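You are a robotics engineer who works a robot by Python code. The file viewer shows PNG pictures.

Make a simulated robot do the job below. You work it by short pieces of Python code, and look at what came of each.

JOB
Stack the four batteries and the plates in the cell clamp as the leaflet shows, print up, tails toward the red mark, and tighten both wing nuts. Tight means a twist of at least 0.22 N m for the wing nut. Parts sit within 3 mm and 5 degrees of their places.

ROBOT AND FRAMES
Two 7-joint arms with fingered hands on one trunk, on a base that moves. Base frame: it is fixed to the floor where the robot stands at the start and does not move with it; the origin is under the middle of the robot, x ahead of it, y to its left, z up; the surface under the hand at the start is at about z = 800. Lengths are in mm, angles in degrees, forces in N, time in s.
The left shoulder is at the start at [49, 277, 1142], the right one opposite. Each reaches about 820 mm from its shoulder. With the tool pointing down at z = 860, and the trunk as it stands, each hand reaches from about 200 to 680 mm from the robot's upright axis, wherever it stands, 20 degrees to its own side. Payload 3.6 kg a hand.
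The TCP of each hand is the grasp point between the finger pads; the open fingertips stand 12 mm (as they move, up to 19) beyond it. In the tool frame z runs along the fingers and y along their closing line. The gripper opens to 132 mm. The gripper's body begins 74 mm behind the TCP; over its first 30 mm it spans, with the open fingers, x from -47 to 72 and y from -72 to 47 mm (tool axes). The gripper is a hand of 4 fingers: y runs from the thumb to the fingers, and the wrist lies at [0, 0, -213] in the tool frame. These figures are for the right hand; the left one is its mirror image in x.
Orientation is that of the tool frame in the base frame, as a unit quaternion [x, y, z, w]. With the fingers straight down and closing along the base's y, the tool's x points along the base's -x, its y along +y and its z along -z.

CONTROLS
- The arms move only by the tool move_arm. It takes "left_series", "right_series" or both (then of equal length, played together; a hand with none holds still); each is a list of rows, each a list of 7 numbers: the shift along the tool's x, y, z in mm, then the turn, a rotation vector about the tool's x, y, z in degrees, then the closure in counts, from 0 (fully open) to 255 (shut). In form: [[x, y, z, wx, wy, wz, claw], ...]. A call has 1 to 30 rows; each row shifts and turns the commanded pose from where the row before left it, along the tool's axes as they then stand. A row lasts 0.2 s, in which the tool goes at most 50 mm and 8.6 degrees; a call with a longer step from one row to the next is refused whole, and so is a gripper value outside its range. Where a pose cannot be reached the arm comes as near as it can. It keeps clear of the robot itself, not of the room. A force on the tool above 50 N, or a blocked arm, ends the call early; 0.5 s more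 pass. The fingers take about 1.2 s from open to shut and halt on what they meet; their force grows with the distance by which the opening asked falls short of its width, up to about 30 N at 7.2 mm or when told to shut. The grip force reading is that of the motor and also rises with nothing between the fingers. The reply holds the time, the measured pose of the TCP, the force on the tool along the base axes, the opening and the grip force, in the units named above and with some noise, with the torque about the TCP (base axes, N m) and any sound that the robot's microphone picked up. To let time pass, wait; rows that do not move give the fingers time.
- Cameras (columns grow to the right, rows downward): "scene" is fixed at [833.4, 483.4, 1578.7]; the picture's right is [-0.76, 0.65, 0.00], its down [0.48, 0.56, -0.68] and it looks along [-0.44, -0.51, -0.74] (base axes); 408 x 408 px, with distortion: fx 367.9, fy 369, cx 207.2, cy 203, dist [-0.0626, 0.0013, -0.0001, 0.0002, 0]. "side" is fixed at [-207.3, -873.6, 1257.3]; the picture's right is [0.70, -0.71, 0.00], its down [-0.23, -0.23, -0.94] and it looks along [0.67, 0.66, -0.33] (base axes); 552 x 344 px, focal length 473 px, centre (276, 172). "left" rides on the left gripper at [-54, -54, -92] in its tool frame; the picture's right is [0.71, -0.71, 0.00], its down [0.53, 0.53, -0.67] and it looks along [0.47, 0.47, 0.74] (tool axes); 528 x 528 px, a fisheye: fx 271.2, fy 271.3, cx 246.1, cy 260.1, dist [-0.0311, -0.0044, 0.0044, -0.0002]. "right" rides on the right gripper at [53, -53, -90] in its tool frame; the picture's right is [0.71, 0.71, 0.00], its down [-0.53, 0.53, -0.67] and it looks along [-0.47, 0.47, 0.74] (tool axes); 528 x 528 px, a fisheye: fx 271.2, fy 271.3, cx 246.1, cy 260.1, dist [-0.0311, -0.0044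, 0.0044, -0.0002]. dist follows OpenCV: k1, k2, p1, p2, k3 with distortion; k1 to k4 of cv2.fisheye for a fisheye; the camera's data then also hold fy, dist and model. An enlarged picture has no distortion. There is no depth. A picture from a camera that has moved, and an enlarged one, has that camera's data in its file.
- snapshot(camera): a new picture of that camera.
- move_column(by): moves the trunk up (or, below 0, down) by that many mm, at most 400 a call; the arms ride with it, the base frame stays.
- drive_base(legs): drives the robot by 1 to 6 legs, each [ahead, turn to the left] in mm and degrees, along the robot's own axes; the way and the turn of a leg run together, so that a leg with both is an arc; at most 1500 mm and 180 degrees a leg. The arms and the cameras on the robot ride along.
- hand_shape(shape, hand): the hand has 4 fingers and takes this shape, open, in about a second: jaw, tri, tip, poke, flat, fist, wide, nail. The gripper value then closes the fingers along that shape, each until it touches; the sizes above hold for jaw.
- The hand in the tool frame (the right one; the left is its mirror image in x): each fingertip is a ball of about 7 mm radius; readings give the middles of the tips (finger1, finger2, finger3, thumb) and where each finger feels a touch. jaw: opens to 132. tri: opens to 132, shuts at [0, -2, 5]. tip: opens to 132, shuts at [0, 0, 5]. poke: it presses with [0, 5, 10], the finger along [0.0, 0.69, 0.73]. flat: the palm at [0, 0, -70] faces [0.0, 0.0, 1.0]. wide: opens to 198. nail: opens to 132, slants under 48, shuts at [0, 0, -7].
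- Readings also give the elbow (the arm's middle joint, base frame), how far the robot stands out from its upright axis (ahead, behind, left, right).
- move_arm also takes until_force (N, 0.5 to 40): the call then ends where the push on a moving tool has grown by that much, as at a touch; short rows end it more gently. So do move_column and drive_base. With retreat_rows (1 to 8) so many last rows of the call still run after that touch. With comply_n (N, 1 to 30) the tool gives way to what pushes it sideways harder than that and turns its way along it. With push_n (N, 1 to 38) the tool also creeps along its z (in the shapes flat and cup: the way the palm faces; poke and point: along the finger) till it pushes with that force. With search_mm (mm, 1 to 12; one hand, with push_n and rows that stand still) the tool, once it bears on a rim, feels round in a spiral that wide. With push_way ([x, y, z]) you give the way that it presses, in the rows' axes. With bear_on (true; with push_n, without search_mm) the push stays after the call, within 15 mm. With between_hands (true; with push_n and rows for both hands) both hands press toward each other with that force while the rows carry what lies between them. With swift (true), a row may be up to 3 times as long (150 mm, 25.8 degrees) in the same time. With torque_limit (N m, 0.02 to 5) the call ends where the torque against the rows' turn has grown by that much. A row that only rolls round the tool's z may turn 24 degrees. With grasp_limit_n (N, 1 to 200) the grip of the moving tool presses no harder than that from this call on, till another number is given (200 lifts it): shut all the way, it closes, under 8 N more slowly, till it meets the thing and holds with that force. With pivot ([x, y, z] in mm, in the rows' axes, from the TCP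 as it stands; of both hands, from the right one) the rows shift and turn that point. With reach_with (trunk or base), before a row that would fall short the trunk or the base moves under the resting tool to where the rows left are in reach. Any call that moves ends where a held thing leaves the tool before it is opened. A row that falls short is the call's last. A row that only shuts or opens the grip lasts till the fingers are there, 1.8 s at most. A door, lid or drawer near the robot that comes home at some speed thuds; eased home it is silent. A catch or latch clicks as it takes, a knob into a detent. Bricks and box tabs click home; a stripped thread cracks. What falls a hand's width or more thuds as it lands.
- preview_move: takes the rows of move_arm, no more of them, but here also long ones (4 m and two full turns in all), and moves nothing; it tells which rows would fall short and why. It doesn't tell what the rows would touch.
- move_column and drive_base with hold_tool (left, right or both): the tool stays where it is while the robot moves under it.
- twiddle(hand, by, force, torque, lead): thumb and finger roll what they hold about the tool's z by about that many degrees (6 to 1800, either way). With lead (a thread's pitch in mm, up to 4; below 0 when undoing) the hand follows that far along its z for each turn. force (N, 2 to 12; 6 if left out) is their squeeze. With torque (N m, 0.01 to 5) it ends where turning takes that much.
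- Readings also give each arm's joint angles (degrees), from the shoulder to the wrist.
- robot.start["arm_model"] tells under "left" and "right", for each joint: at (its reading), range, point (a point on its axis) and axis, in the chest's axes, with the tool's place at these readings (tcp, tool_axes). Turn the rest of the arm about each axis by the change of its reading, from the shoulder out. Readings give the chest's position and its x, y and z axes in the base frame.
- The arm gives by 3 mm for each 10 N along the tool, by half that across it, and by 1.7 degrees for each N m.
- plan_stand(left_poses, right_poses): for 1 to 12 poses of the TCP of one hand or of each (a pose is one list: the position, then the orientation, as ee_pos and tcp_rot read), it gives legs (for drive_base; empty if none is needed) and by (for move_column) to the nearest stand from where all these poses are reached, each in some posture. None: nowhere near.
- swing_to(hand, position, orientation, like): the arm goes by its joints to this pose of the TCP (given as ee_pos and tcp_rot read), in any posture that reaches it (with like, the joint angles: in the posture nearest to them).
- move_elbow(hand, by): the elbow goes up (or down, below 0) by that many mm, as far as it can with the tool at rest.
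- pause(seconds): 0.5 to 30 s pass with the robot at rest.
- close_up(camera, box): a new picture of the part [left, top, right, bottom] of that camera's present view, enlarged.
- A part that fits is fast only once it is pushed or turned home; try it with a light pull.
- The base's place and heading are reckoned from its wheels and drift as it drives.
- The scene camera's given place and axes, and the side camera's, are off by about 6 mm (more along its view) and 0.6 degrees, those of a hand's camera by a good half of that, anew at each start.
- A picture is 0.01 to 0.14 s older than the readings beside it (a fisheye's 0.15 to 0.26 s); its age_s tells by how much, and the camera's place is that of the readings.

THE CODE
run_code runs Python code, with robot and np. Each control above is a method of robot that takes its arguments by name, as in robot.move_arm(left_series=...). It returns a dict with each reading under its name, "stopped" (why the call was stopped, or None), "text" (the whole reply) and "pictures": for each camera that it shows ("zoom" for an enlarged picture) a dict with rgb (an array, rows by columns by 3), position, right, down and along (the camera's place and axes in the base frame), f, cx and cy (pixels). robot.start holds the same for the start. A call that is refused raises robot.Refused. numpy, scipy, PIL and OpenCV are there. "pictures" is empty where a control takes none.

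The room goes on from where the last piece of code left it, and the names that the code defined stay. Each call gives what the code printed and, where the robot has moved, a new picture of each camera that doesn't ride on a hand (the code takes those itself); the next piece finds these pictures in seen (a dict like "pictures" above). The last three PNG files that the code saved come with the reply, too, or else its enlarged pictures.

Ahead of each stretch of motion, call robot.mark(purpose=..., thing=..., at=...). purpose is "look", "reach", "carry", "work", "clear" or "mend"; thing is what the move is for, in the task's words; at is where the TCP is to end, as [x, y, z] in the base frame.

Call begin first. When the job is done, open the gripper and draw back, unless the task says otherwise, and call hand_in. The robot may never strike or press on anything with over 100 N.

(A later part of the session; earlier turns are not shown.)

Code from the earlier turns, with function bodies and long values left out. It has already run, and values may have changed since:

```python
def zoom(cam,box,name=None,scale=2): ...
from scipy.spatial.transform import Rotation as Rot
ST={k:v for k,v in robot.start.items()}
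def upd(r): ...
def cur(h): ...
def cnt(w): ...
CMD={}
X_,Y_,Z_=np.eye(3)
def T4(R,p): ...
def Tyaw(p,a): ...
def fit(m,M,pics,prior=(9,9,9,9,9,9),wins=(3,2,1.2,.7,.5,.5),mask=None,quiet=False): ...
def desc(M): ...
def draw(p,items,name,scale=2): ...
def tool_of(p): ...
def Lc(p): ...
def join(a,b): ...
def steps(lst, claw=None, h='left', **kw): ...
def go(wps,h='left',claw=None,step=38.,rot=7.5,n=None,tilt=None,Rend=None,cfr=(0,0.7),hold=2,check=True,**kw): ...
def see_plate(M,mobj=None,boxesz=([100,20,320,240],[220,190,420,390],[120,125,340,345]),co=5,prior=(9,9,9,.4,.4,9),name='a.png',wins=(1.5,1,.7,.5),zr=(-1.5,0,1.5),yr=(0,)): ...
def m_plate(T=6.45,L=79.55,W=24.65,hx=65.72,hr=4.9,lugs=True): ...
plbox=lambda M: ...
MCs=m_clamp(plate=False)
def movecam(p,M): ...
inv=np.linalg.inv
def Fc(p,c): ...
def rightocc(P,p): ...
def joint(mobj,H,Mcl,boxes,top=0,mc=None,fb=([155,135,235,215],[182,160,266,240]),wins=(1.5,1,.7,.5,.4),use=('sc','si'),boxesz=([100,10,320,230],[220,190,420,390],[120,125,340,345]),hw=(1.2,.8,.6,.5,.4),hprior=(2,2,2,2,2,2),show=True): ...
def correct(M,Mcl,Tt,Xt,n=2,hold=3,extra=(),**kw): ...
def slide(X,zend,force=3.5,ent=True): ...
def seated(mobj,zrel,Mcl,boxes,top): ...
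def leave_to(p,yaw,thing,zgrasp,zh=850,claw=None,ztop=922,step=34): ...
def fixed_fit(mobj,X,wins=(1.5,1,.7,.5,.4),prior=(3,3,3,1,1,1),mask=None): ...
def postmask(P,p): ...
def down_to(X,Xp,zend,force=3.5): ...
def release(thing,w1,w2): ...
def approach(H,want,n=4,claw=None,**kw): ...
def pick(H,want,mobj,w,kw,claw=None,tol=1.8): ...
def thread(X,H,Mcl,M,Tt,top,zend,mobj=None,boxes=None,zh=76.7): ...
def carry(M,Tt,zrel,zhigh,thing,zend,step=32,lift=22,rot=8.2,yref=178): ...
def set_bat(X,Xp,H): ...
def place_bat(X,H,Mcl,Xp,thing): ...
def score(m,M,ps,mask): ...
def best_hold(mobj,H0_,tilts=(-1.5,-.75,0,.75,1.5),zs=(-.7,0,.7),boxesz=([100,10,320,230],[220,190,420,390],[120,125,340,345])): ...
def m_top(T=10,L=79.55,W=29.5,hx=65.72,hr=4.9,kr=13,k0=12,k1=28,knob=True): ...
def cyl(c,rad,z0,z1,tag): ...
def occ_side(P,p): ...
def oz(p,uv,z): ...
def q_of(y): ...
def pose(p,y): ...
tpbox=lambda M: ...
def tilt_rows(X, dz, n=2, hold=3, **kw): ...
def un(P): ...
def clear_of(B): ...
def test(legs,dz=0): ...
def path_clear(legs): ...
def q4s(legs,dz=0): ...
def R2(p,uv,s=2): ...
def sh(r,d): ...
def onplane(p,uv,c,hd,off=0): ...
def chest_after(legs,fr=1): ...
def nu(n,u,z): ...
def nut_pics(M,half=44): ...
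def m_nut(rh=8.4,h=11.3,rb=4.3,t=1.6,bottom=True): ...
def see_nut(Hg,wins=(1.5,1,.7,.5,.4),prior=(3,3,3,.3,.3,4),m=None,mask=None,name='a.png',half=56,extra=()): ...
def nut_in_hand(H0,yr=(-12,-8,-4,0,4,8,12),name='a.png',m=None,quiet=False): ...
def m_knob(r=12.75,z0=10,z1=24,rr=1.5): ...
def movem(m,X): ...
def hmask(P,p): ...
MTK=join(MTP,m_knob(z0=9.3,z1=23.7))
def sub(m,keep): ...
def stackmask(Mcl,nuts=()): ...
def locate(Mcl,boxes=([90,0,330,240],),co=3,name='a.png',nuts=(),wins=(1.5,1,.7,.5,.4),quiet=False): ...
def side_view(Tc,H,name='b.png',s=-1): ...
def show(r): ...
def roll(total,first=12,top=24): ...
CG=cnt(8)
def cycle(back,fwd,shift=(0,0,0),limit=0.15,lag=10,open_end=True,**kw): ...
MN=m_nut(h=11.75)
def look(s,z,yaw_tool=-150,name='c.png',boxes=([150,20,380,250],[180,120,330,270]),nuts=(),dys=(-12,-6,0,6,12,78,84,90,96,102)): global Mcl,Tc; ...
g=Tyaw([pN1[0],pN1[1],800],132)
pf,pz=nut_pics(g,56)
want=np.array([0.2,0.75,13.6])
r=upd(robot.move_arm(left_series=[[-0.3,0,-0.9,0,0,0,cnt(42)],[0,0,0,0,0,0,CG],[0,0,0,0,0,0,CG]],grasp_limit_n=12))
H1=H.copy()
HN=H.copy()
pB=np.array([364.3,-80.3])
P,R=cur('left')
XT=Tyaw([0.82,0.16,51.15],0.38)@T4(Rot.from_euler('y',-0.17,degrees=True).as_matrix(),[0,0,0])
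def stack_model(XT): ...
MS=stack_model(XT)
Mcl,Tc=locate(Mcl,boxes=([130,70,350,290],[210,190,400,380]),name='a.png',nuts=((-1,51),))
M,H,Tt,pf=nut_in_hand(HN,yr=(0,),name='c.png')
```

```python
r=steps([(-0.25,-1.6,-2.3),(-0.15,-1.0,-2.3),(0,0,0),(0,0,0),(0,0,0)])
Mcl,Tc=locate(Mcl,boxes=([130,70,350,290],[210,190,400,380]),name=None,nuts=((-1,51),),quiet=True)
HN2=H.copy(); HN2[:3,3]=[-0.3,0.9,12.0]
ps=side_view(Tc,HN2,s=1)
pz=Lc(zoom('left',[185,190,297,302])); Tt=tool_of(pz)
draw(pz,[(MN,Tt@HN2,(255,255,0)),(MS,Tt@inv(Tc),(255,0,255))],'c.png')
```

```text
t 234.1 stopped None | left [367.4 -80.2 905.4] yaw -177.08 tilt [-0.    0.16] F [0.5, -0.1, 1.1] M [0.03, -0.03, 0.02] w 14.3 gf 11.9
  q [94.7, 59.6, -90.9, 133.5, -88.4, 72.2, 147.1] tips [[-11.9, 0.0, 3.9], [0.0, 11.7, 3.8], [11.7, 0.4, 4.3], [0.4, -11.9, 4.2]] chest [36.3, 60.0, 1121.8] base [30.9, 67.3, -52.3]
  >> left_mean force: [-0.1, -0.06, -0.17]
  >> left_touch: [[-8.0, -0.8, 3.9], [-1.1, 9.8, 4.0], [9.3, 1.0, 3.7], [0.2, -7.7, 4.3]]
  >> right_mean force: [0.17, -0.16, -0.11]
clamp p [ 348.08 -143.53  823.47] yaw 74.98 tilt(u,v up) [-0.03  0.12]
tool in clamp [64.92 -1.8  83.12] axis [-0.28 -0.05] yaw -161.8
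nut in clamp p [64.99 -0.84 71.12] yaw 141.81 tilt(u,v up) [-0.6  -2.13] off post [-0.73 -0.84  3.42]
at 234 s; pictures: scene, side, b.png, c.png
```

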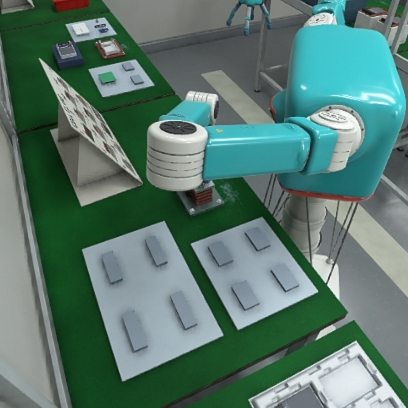

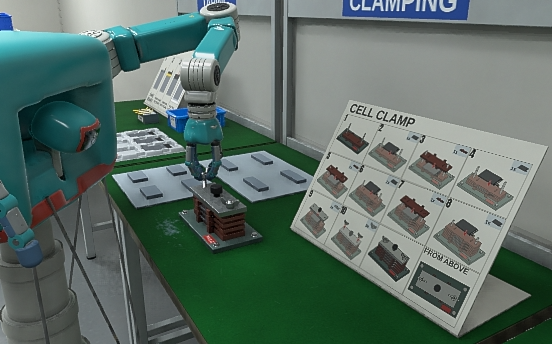

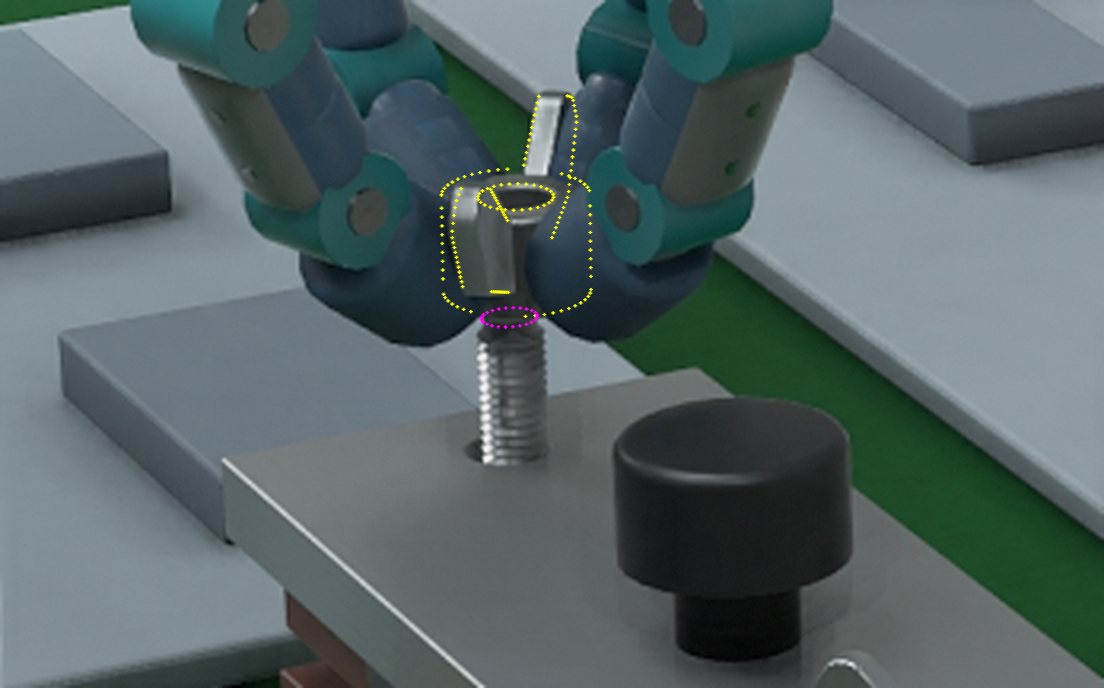

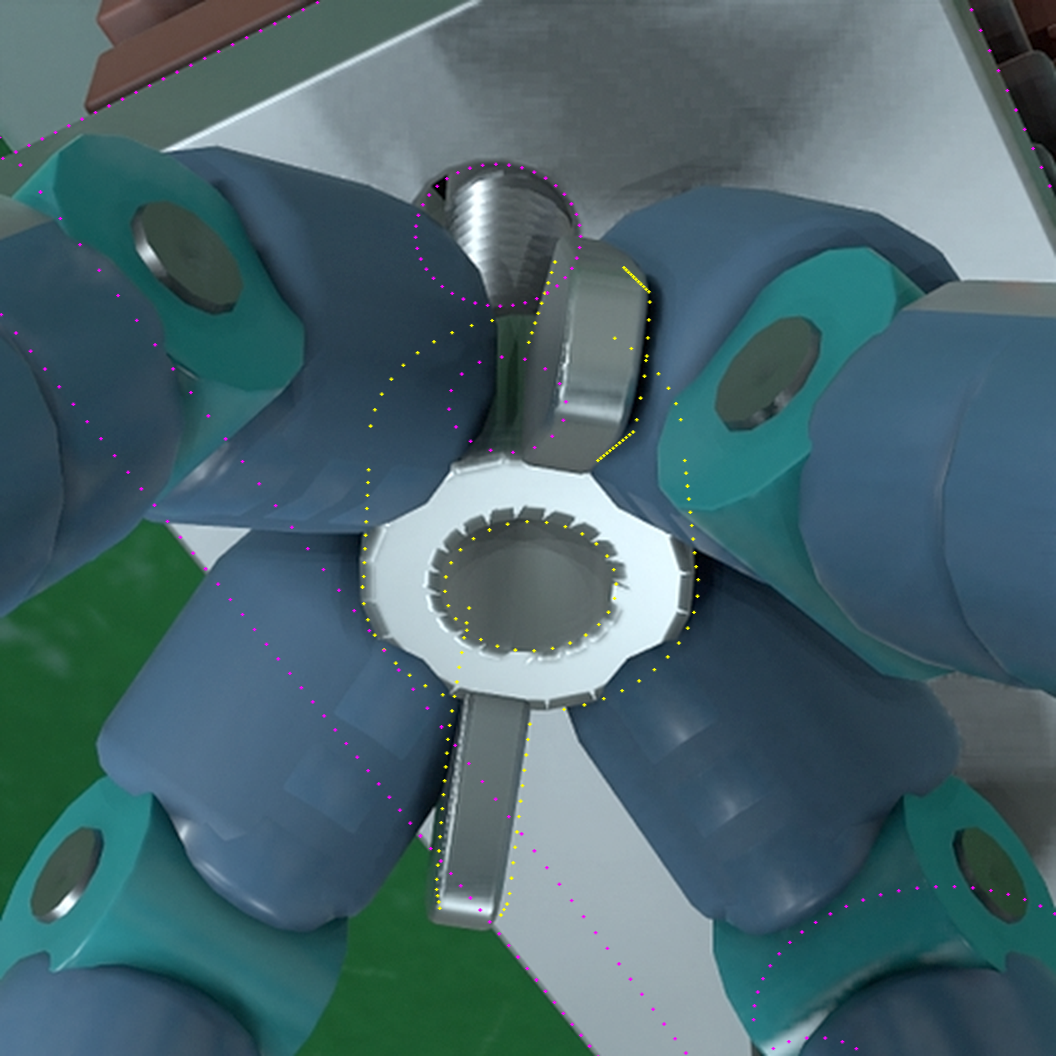

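```python
r=steps([(0.5,0.5,-1.0),(0,0,-1.2),(0,0,-1.2),(0,0,-1.2),(0,0,-1.6),(0,0,-2.2),(0,0,-2.2),(0,0,-1.8),(0,0,-1.2),(0,0,-.7),(0,0,-.6),(0,0,-.5),(0,0,-.5),(0,0,-.5)]+[(0,0,0)]*3,until_force=3)
Mcl,Tc=locate(Mcl,boxes=([130,70,350,290],[210,190,400,380]),name=None,nuts=((-1,51),),quiet=True)
ps=side_view(Tc,HN2,s=1)
pz=Lc(zoom('left',[185,190,297,302])); Tt=tool_of(pz)
draw(pz,[(MN,Tt@HN2,(255,255,0)),(MS,Tt@inv(Tc),(255,0,255))],'c.png')
```

```text
t 235.6 stopped stopped in row 5 (left hand): the force on the tool changed by as much as was asked; the commanded pose now lies on the row's line, as far along as the tool got | left [365.1 -80.8 902.9] yaw -177.16 tilt [-0.    0.16] F [0.2, 0.9, 2.6] M [-0.01, -0.02, 0.01] w 14.3 gf 12.5
  q [94.4, 59.2, -91.1, 133.5, -89.0, 72.1, 147.4] tips [[-11.9, 0.0, 3.9], [0.0, 11.7, 3.8], [11.7, 0.4, 4.3], [0.4, -11.9, 4.2]] chest [36.1, 60.1, 1121.8] base [30.9, 67.3, -52.3]
  >> left_touch: [[-8.0, -1.1, 4.4], [-0.8, 9.3, 3.9], [8.9, 1.1, 4.3], [0.0, -7.7, 4.0]]
  >> stopped in row 5 (left hand): the force on the tool changed by as much as was asked; the commanded pose now lies on the row's line, as far along as the tool got
clamp p [ 347.23 -143.17  821.87] yaw 75.00 tilt(u,v up) [0.15 0.06]
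tool in clamp [64.89 -0.75 80.71] axis [ 0.03 -0.02] yaw -162.0
nut in clamp p [64.89  0.2  68.71] yaw 141.66 tilt(u,v up) [-0.37 -1.91] off post [-0.83  0.2   1.01]
at 236 s; pictures: scene, side, b.png, c.png
```

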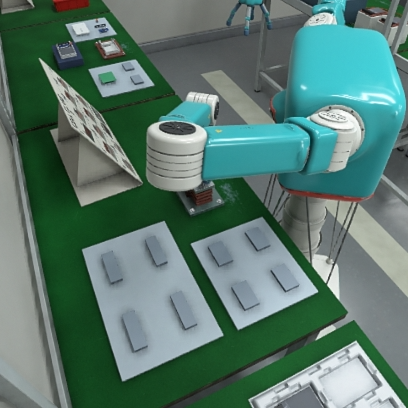

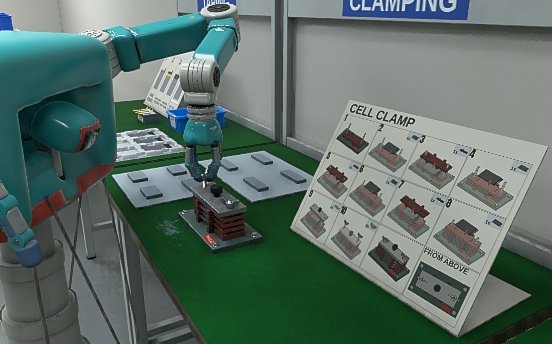

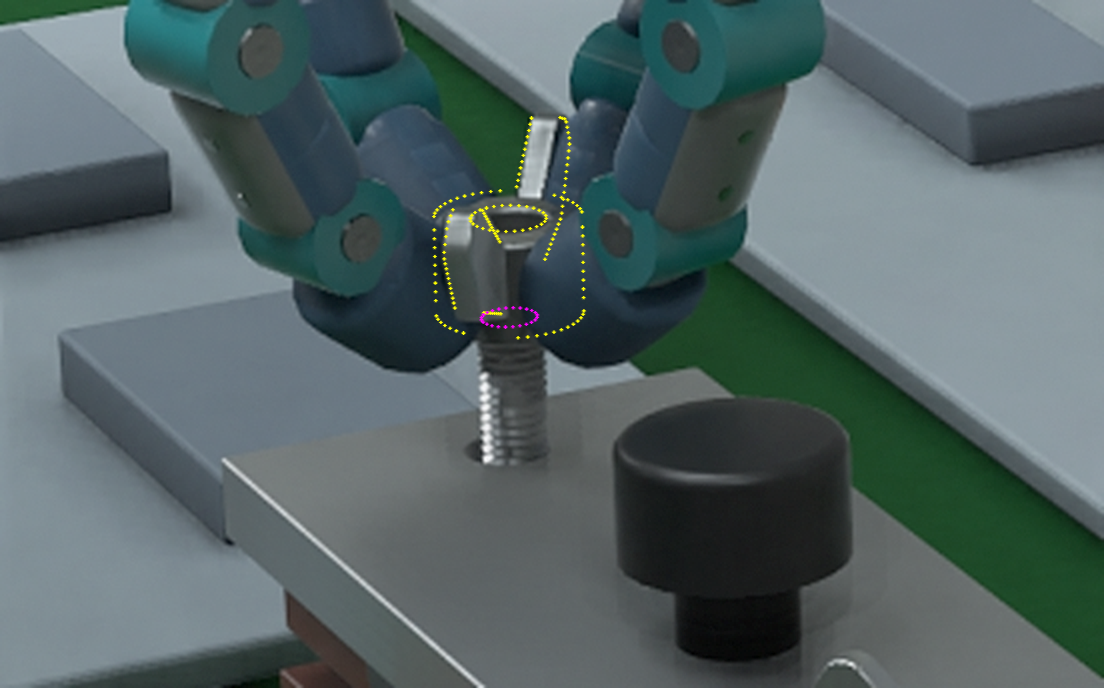

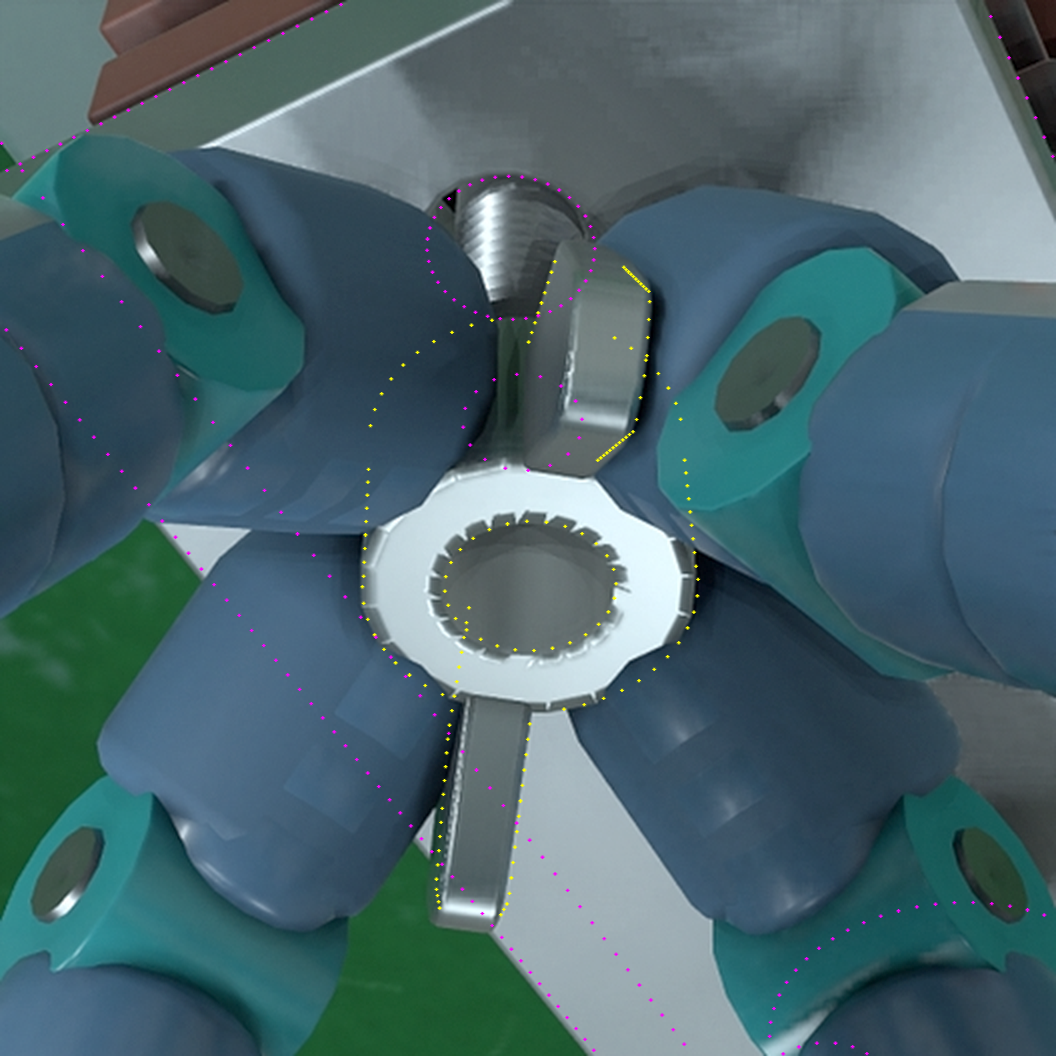

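```python
r=steps([(0.5,-0.1,0.8),(0.6,-0.15,0),(0,0,-0.8),(0,0,-1.0),(0,0,-1.2),(0,0,-1.6),(0,0,-2.2),(0,0,-2.2),(0,0,-1.6),(0,0,-1.0),(0,0,-.7),(0,0,-.6),(0,0,-.5),(0,0,-.5),(0,0,-.5)]+[(0,0,0)]*3,until_force=4)
Mcl,Tc=locate(Mcl,boxes=([130,70,350,290],[210,190,400,380]),name=None,nuts=((-1,51),),quiet=True)
ps=side_view(Tc,HN2,s=1)
pz=Lc(zoom('left',[185,190,297,302])); Tt=tool_of(pz)
draw(pz,[(MN,Tt@HN2,(255,255,0)),(MS,Tt@inv(Tc),(255,0,255))],'c.png')
```

```text
t 239.0 stopped stopped in row 14 (left hand): the force on the tool changed by as much as was asked; the commanded pose now lies on the row's line, as far along as the tool got | left [365.8 -79.  891.9] yaw -177.08 tilt [-0.    0.16] F [-1.4, 1.6, 2.4] M [-0.03, -0.02, 0.04] w 13.9 gf 11.9
  q [92.8, 58.7, -92.0, 133.5, -91.4, 71.5, 148.0] tips [[-11.9, 0.0, 3.9], [0.0, 11.7, 3.8], [11.7, 0.4, 4.3], [0.4, -11.9, 4.2]] chest [36.0, 60.2, 1121.8] base [30.9, 67.3, -52.3]
  >> left_touch: [[-8.3, -0.9, 4.7], [-0.5, 7.3, 4.4], [8.4, 1.7, 3.1], [0.7, -7.7, 4.0]]
  >> stopped in row 14 (left hand): the force on the tool changed by as much as was asked; the commanded pose now lies on the row's line, as far along as the tool got
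clamp p [ 348.18 -142.93  822.57] yaw 74.85 tilt(u,v up) [-0.01  0.16]
tool in clamp [66.23 -0.75 68.2 ] axis [-0.15  0.01] yaw -161.8
nut in clamp p [66.27  0.2  56.2 ] yaw 141.81 tilt(u,v up) [-0.53 -2.  ] off post [  0.55   0.2  -11.5 ]
at 239 s; pictures: scene, side, b.png, c.png
```

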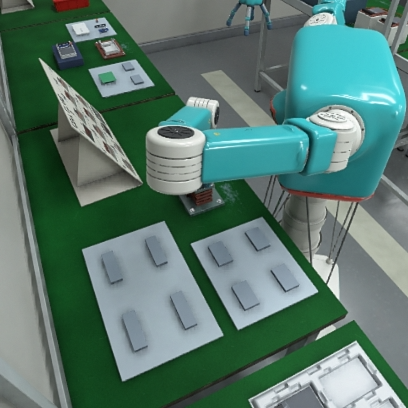

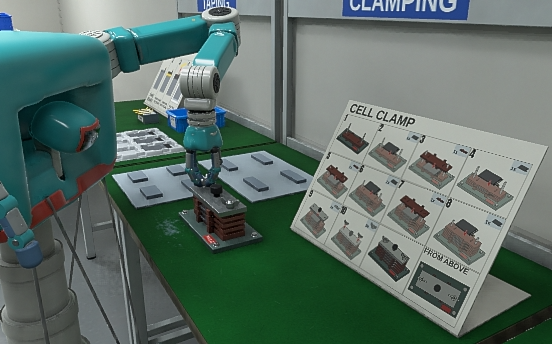

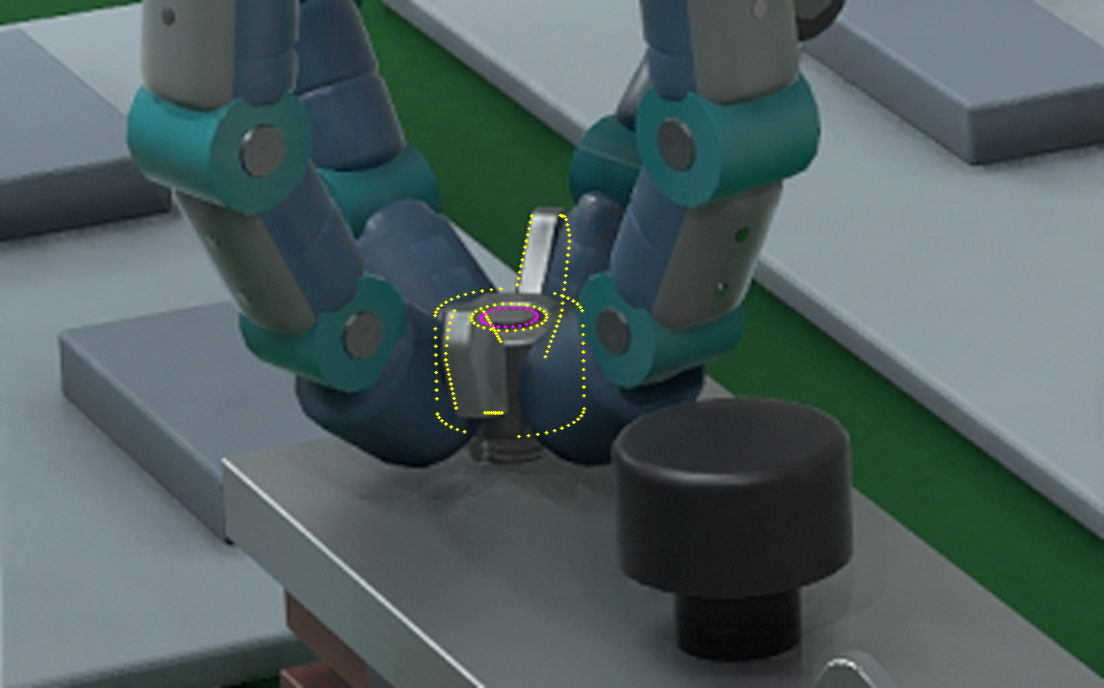

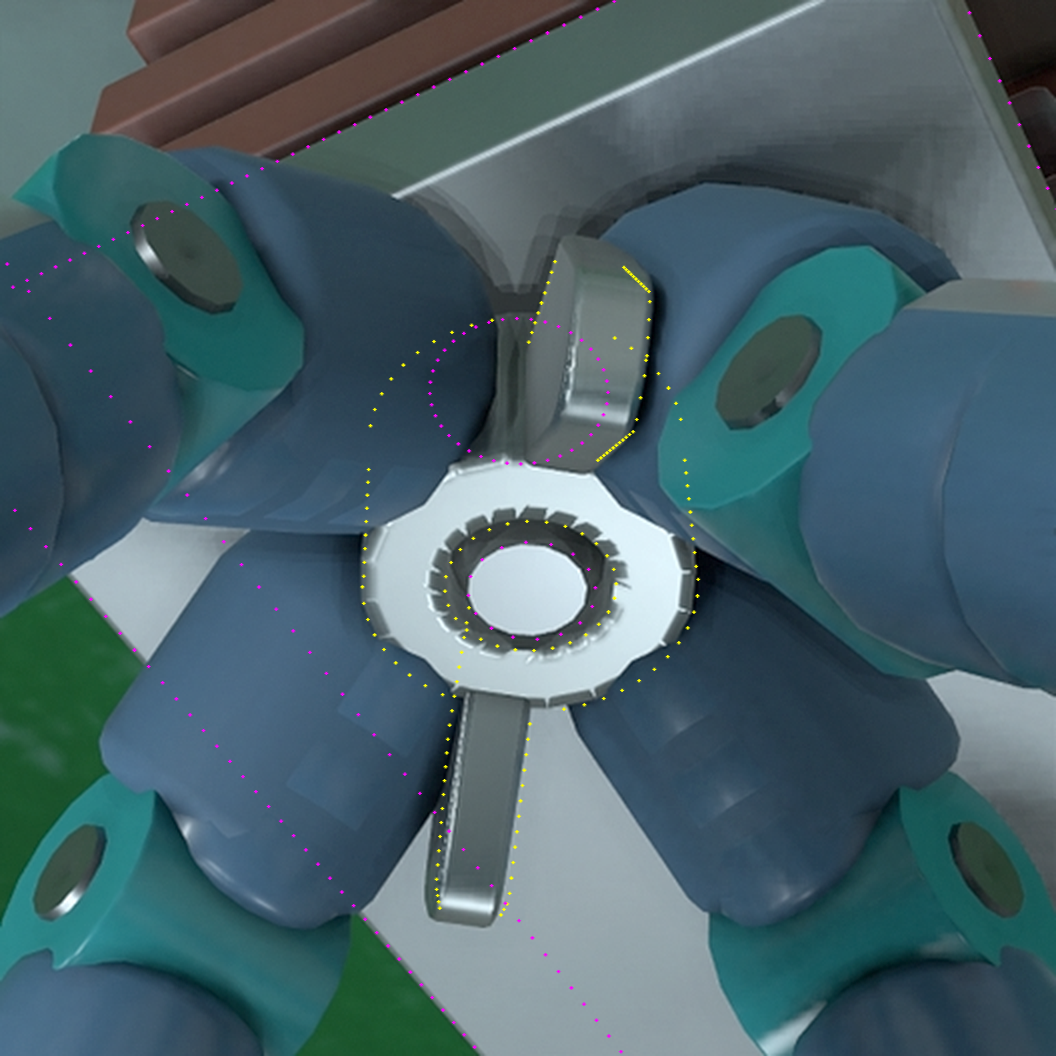

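```python
P,R=cur('left')
robot.mark(purpose='work',thing='second wing nut',at=[float(P[0]),float(P[1]),888.5])
d=R.T@np.array([-0.12,0.14,0]); CO=cnt(44.5)
rows=[[float(d[0]),float(d[1]),0,0,0,6,CG]]+[[0,0,a*1.25/360*.93,0,0,a,CG] for a in roll(300,first=14)]+[[0,0,0,0,0,0,CG],[0,0,0,0,0,0,CO]]
r=upd(robot.move_arm(left_series=rows,torque_limit=0.15)); CMD['left']['claw']=CO if not r['stopped'] else CG; show(r)
BB=([130,70,350,290],[110,190,330,410])
H=look(1,55.2,boxes=BB,nuts=((-1,51),),dys=(-30,-24,-18,-12,-6,0,6))
zoom('side',[180,160,240,208],'b.png');
```

```text
t 243.6 stopped None pos [366.0, -79.3, 889.2] yaw -122.9 q7 -157.8 F [0.3, -0.1, 0.4] M [0.0, 0.02, -0.01] w 43.2 gf 0.1
    left_mean force [-0.76, 0.16, 0.68]
    left_fingertips [[-29.4, -0.5, 5.1], [-0.1, 28.0, 5.0], [27.5, -0.3, 4.1], [0.7, -29.0, 5.9]]
clamp p [ 346.65 -144.26  823.65] yaw 75.09 tilt(u,v up) [0.07 0.  ]
tool in clamp [66.75 -0.85 66.41] axis [ 0.03 -0.25] yaw -107.9
score 93 nut in tool p [-0.75  0.64 10.98] yaw -122.42 tilt(u,v up) [-0.05  0.16] 
nut in clamp p [66.37  0.11 55.43] yaw 14.55 tilt(u,v up) [0.09 0.09]
at 244 s; pictures: scene, side, c.png, b.png
```

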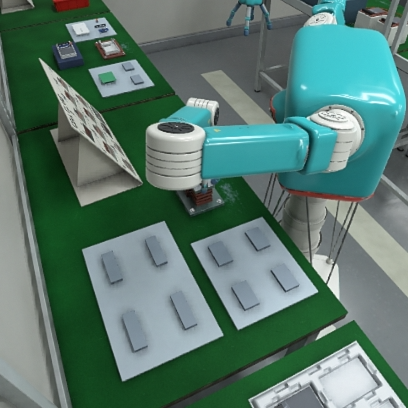

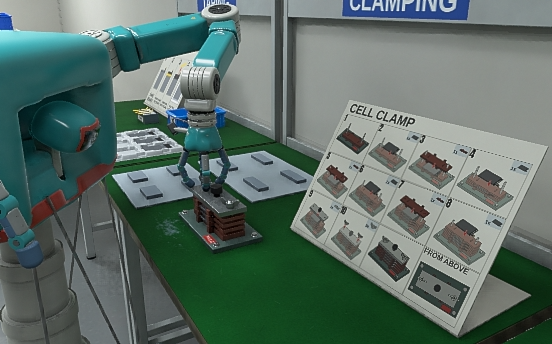

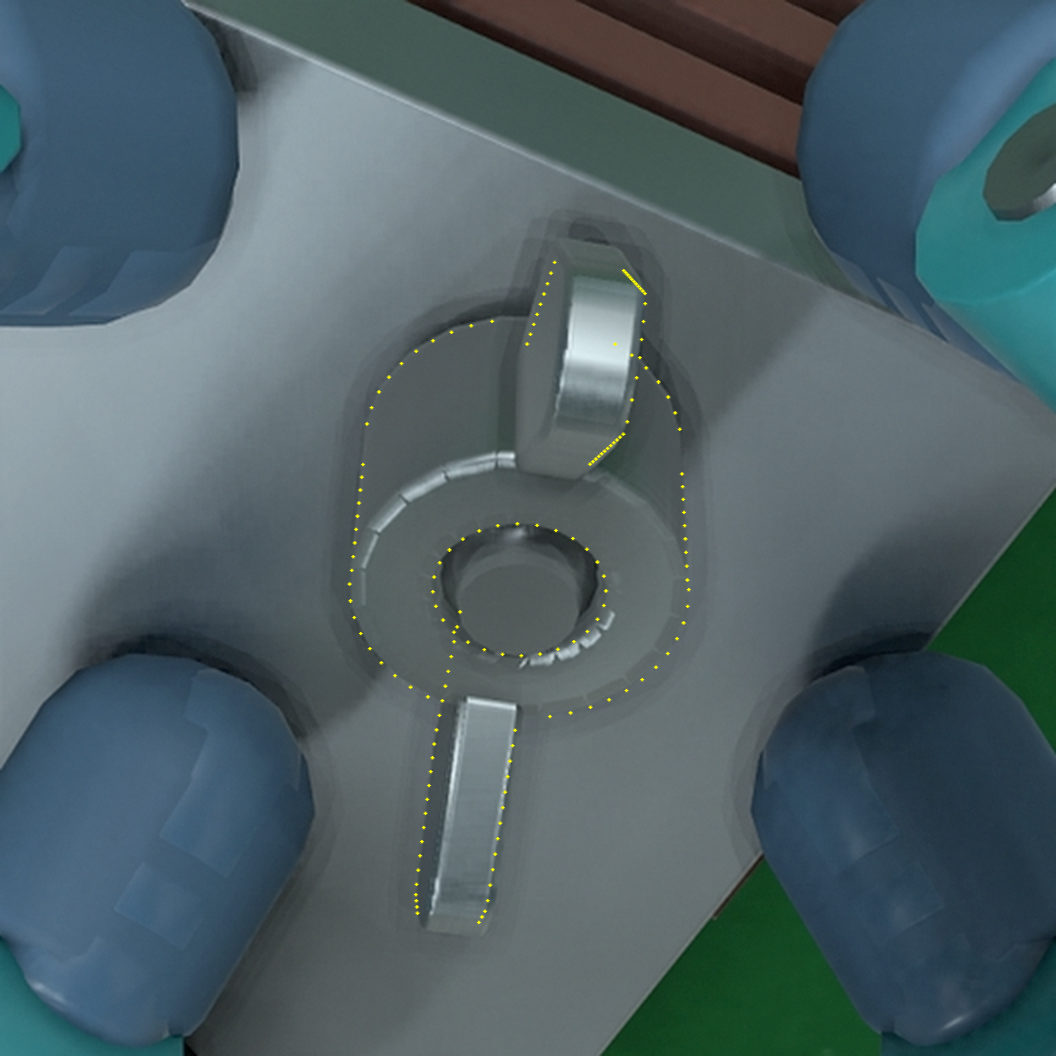

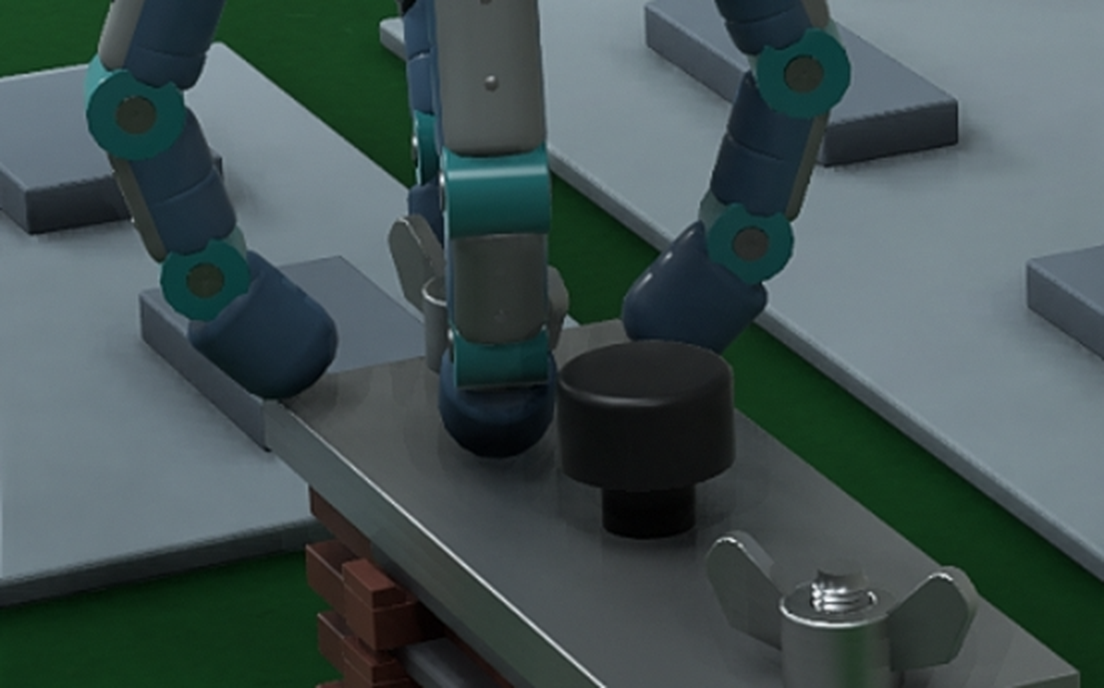

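```python
def shift_for(H,z=14.25,g=0.8): 
    e=H[:3,3]-[0.1,0.8,z]; return (g*e[0],g*e[1],e[2] if abs(e[2])>0.3 else 0)
def wing(H): return (np.degrees(np.arctan2(H[1,0],H[0,0]))+135+45)%90-45
z=55.4
for i in range(3):
    wv=wing(H); back=270-wv+(8 if wv>0 else -4); q7=ST['left_joint angles'][6]; fwd=min(290,q7+back+160)
    print('wing',wv,'back',back,'fwd',fwd,'shift',shift_for(H))
    r=cycle(back,fwd,shift=shift_for(H),lag=0)
    z-=0.94
    H=look(1,z,yaw_tool=-135,boxes=BB,nuts=((-1,51),),dys=(-15,-8,8,15,75,82,98,105))
    if r['stopped']: break
zoom('side',[180,160,260,224],'b.png');
```

```text
wing 12.58351130069164 back 265.4164886993084 fwd 267.6164886993084 shift (np.float64(-0.6839418392020252), np.float64(-0.12800603115705603), np.float64(-3.2709226317150524))
29 rows
t 251.8 stopped None pos [365.8, -78.0, 892.4] yaw -125.2 q7 -160.1 F [-0.4, -0.5, -0.1] M [0.03, 0.04, 0.03] w 42.7 gf 0.0
    left_mean force [-0.48, -1.32, 0.1]
    left_fingertips [[-27.0, -0.4, 5.4], [0.0, 29.0, 4.3], [28.3, 0.1, 4.5], [0.7, -29.0, 5.9]]
clamp p [ 348.07 -144.6   823.6 ] yaw 75.09 tilt(u,v up) [ 0.03 -0.07]
tool in clamp [67.73 -0.26 69.07] axis [ 0.18 -0.25] yaw -110.1
score 65 nut in tool p [ 0.25  1.51 15.  ] yaw 142.09 tilt(u,v up) [0.29 0.17] 
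nut in clamp p [66.17  0.09 54.08] yaw 107.84 tilt(u,v up) [ 0.   -0.07]
wing 7.085977391468873 back 270.9140226085311 fwd 270.8140226085311 shift (np.float64(0.12055509254034405), np.float64(0.5717986161963244), np.float64(0.7456757479478711))
29 rows
t 259.7 stopped None pos [365.7, -79.8, 890.0] yaw -125.3 q7 -159.7 F [-0.2, 0.7, -0.1] M [0.02, 0.0, 0.0] w 44.2 gf 0.1
    left_mean force [1.05, 0.45, -0.72]
    left_fingertips [[-27.0, -0.4, 5.4], [-0.4, 26.7, 4.7], [28.7, -0.5, 4.7], [0.7, -29.0, 5.9]]
clamp p [ 347.78 -144.29  823.37] yaw 75.07 tilt(u,v up) [ 0.17 -0.07]
tool in clamp [66.46  0.08 67.  ] axis [ 0.09 -0.21] yaw -110.2
score 79 nut in tool p [ 0.12  0.09 13.42] yaw -122.26 tilt(u,v up) [-0.17  0.14] 
nut in clamp p [66.31  0.05 53.58] yaw 12.03 tilt(u,v up) [0.12 0.1 ]
wing 12.735937725423568 back 265.2640622745764 fwd 265.56406227457643 shift (np.float64(0.019061130349173252), np.float64(-0.5702604299291034), np.float64(-0.8349490088002085))
29 rows
t 267.9 stopped None pos [366.1, -78.9, 889.3] yaw -125.5 q7 -160.4 F [0.1, 0.6, 0.1] M [-0.04, 0.0, 0.03] w 43.7 gf 0.1
    left_mean force [-0.06, -0.01, -0.57]
    left_fingertips [[-27.0, -0.4, 5.4], [0.5, 28.6, 5.3], [28.7, -0.5, 4.7], [0.7, -29.0, 5.9]]
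clamp p [ 347.4  -144.09  822.92] yaw 75.15 tilt(u,v up) [ 0.12 -0.17]
tool in clamp [67.33 -0.78 66.52] axis [ 0.25 -0.35] yaw -110.6
score 57 nut in tool p [-0.22  1.24 14.41] yaw 148.11 tilt(u,v up) [0.36 0.25] 
nut in clamp p [66.19 -0.05 52.13] yaw 101.30 tilt(u,v up) [ 0.03 -0.07]
at 268 s; pictures: scene, side, c.png, b.png
```

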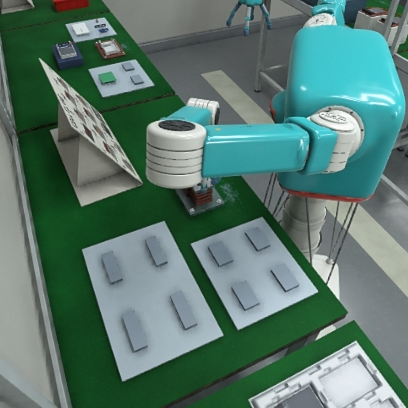

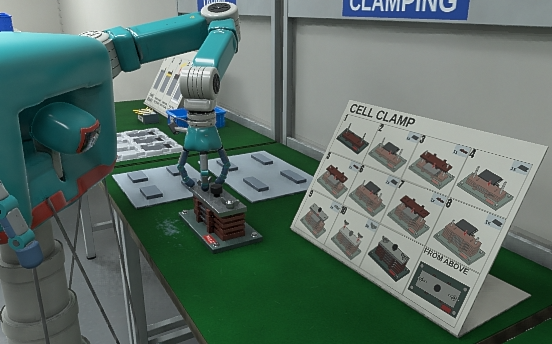

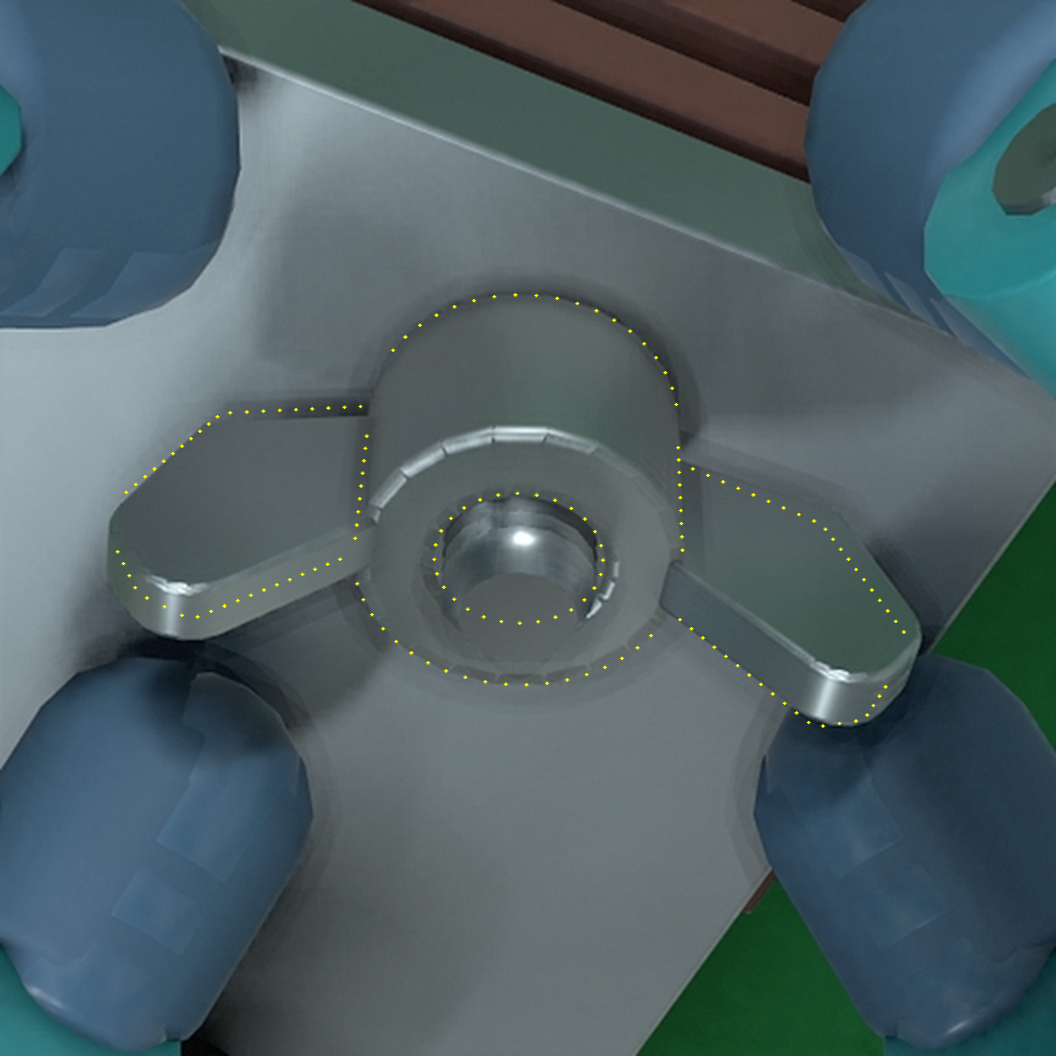

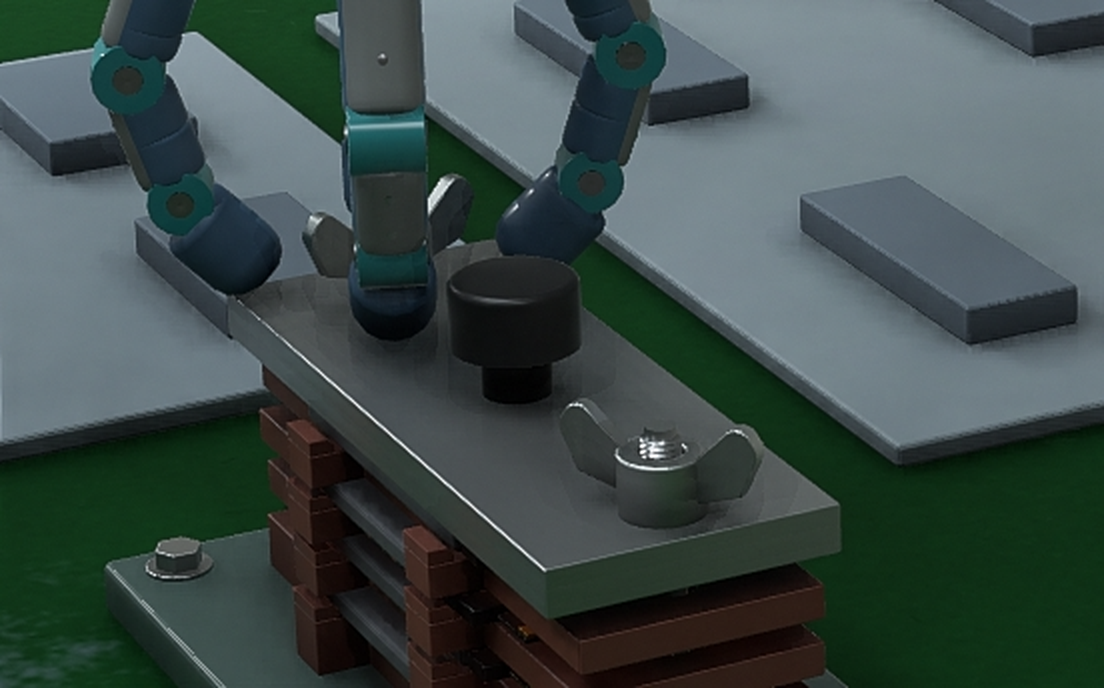

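```python
wv=wing(H); back=270-wv+6; sft=shift_for(H,z=14.5); c0=CMD['left']['claw']; print(wv,back,sft)
rows=[[float(sft[0]),float(sft[1]),float(sft[2]),0,0,-8,c0]]+[[0,0,0,0,0,a,c0] for a in roll(-(back-8),first=16)]+[[0,0,0,0,0,0,CG]]
fw=[12,22,24,24,20,14,10,8,7,6,6,6,6,6,6,6]
rows+=[[0,0,a*1.25/360,0,0,a,CG] for a in fw]; print(len(rows),sum(fw))
r=upd(robot.move_arm(left_series=rows[:30],torque_limit=0.18,grasp_limit_n=22)); CMD['left']['claw']=CG; show(r)
pz=Lc(zoom('left',[185,190,297,302],'c.png'))
```

```text
13.113751559948014 262.886248440052 (np.float64(-0.25697269877407963), np.float64(0.3516736093683994), 0)
30 183
t 275.5 stopped None pos [366.6, -78.7, 887.4] yaw -45.6 q7 -80.0 F [2.3, -1.6, 0.3] M [0.0, -0.02, 0.02] w 18.4 gf 21.6
    left_fingertips [[-12.2, 0.0, 2.8], [-0.1, 10.2, 2.7], [12.2, 0.0, 2.6], [-0.2, -12.5, 2.6]]
    left_touch [[-8.2, -0.7, 3.3], [-0.2, 7.4, 3.4], [8.1, 0.7, 2.9], [1.4, -8.3, 3.0]]
at 276 s; pictures: scene, side, c.png
```

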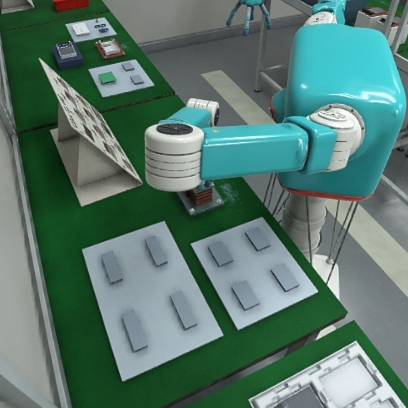

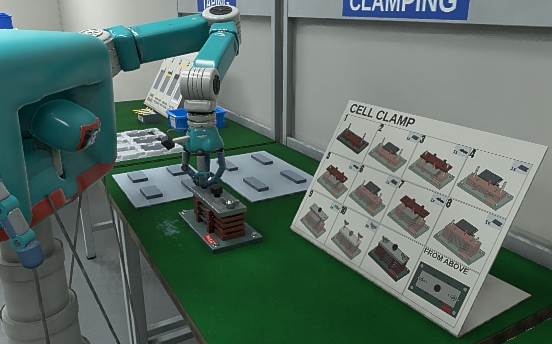

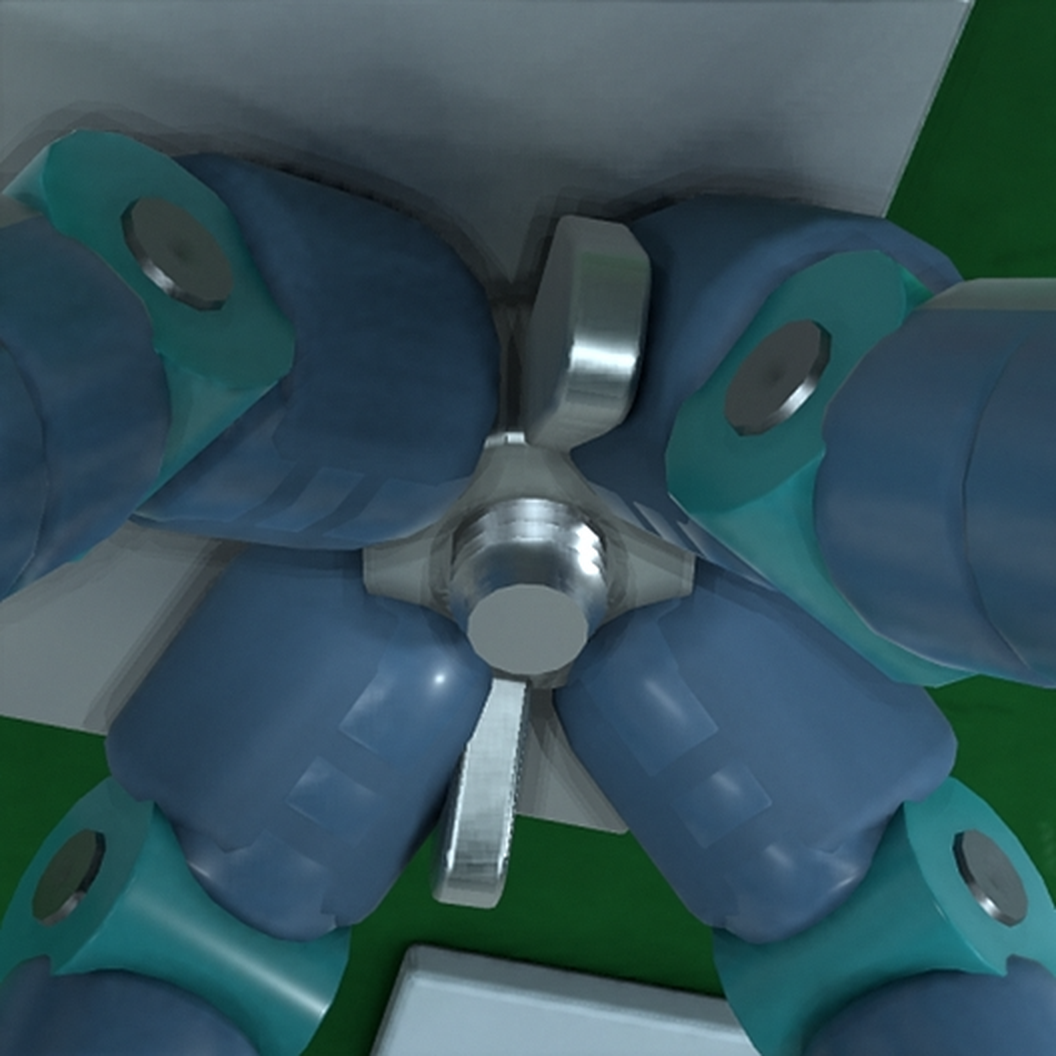

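```python
d=cur('left')[1].T@np.array([0.2,-0.15,0])
rows=[[float(d[0]),float(d[1]),0,0,0,6,CG]]+[[0,0,a*1.25/360,0,0,a,CG] for a in [7]*11]+[[0,0,0,0,0,0,CG]]*2
r=upd(robot.move_arm(left_series=rows,torque_limit=0.18)); show(r)
pz=Lc(zoom('left',[185,190,297,302],'a.png'))
XT3=fixed_fit(MTK,XT,wins=(1,.7,.5,.4),prior=(2,2,1,1,1,1))
```

```text
t 279.1 stopped None pos [366.2, -78.6, 887.5] yaw -128.5 q7 -163.0 F [0.3, -3.7, -0.5] M [-0.01, 0.01, 0.03] w 17.7 gf 21.9
    left_mean force [0.28, -1.79, -0.18]
    left_fingertips [[-11.3, -0.1, 2.6], [-0.1, 10.2, 2.7], [12.2, 0.0, 2.6], [-0.4, -11.8, 3.6]]
    left_touch [[-7.8, -1.1, 2.9], [-1.0, 8.3, 2.4], [8.3, -0.2, 2.7], [0.5, -8.7, 3.5]]
   n 119 mad 0.16 {1: (11, 0.22), 4: (2, 0.84), 5: (4, 0.78), 12: (37, 0.19), 13: (57, -0.02), 21: (4, -0.75), 22: (4, 0.77)}
   n 325 mad 0.05 {2: (81, 0.02), 3: (18, 0.06), 5: (4, 0.8), 6: (14, 0.64), 11: (104, 0.05), 14: (57, 0.0), 21: (17, 0.35), 22: (30, -0.06)}
FIXED p [ 0.09 -0.1  50.97] yaw -0.03 tilt(u,v up) [-0.09 -0.14]
at 279 s; pictures: scene, side, a.png, b.png, c.png
```

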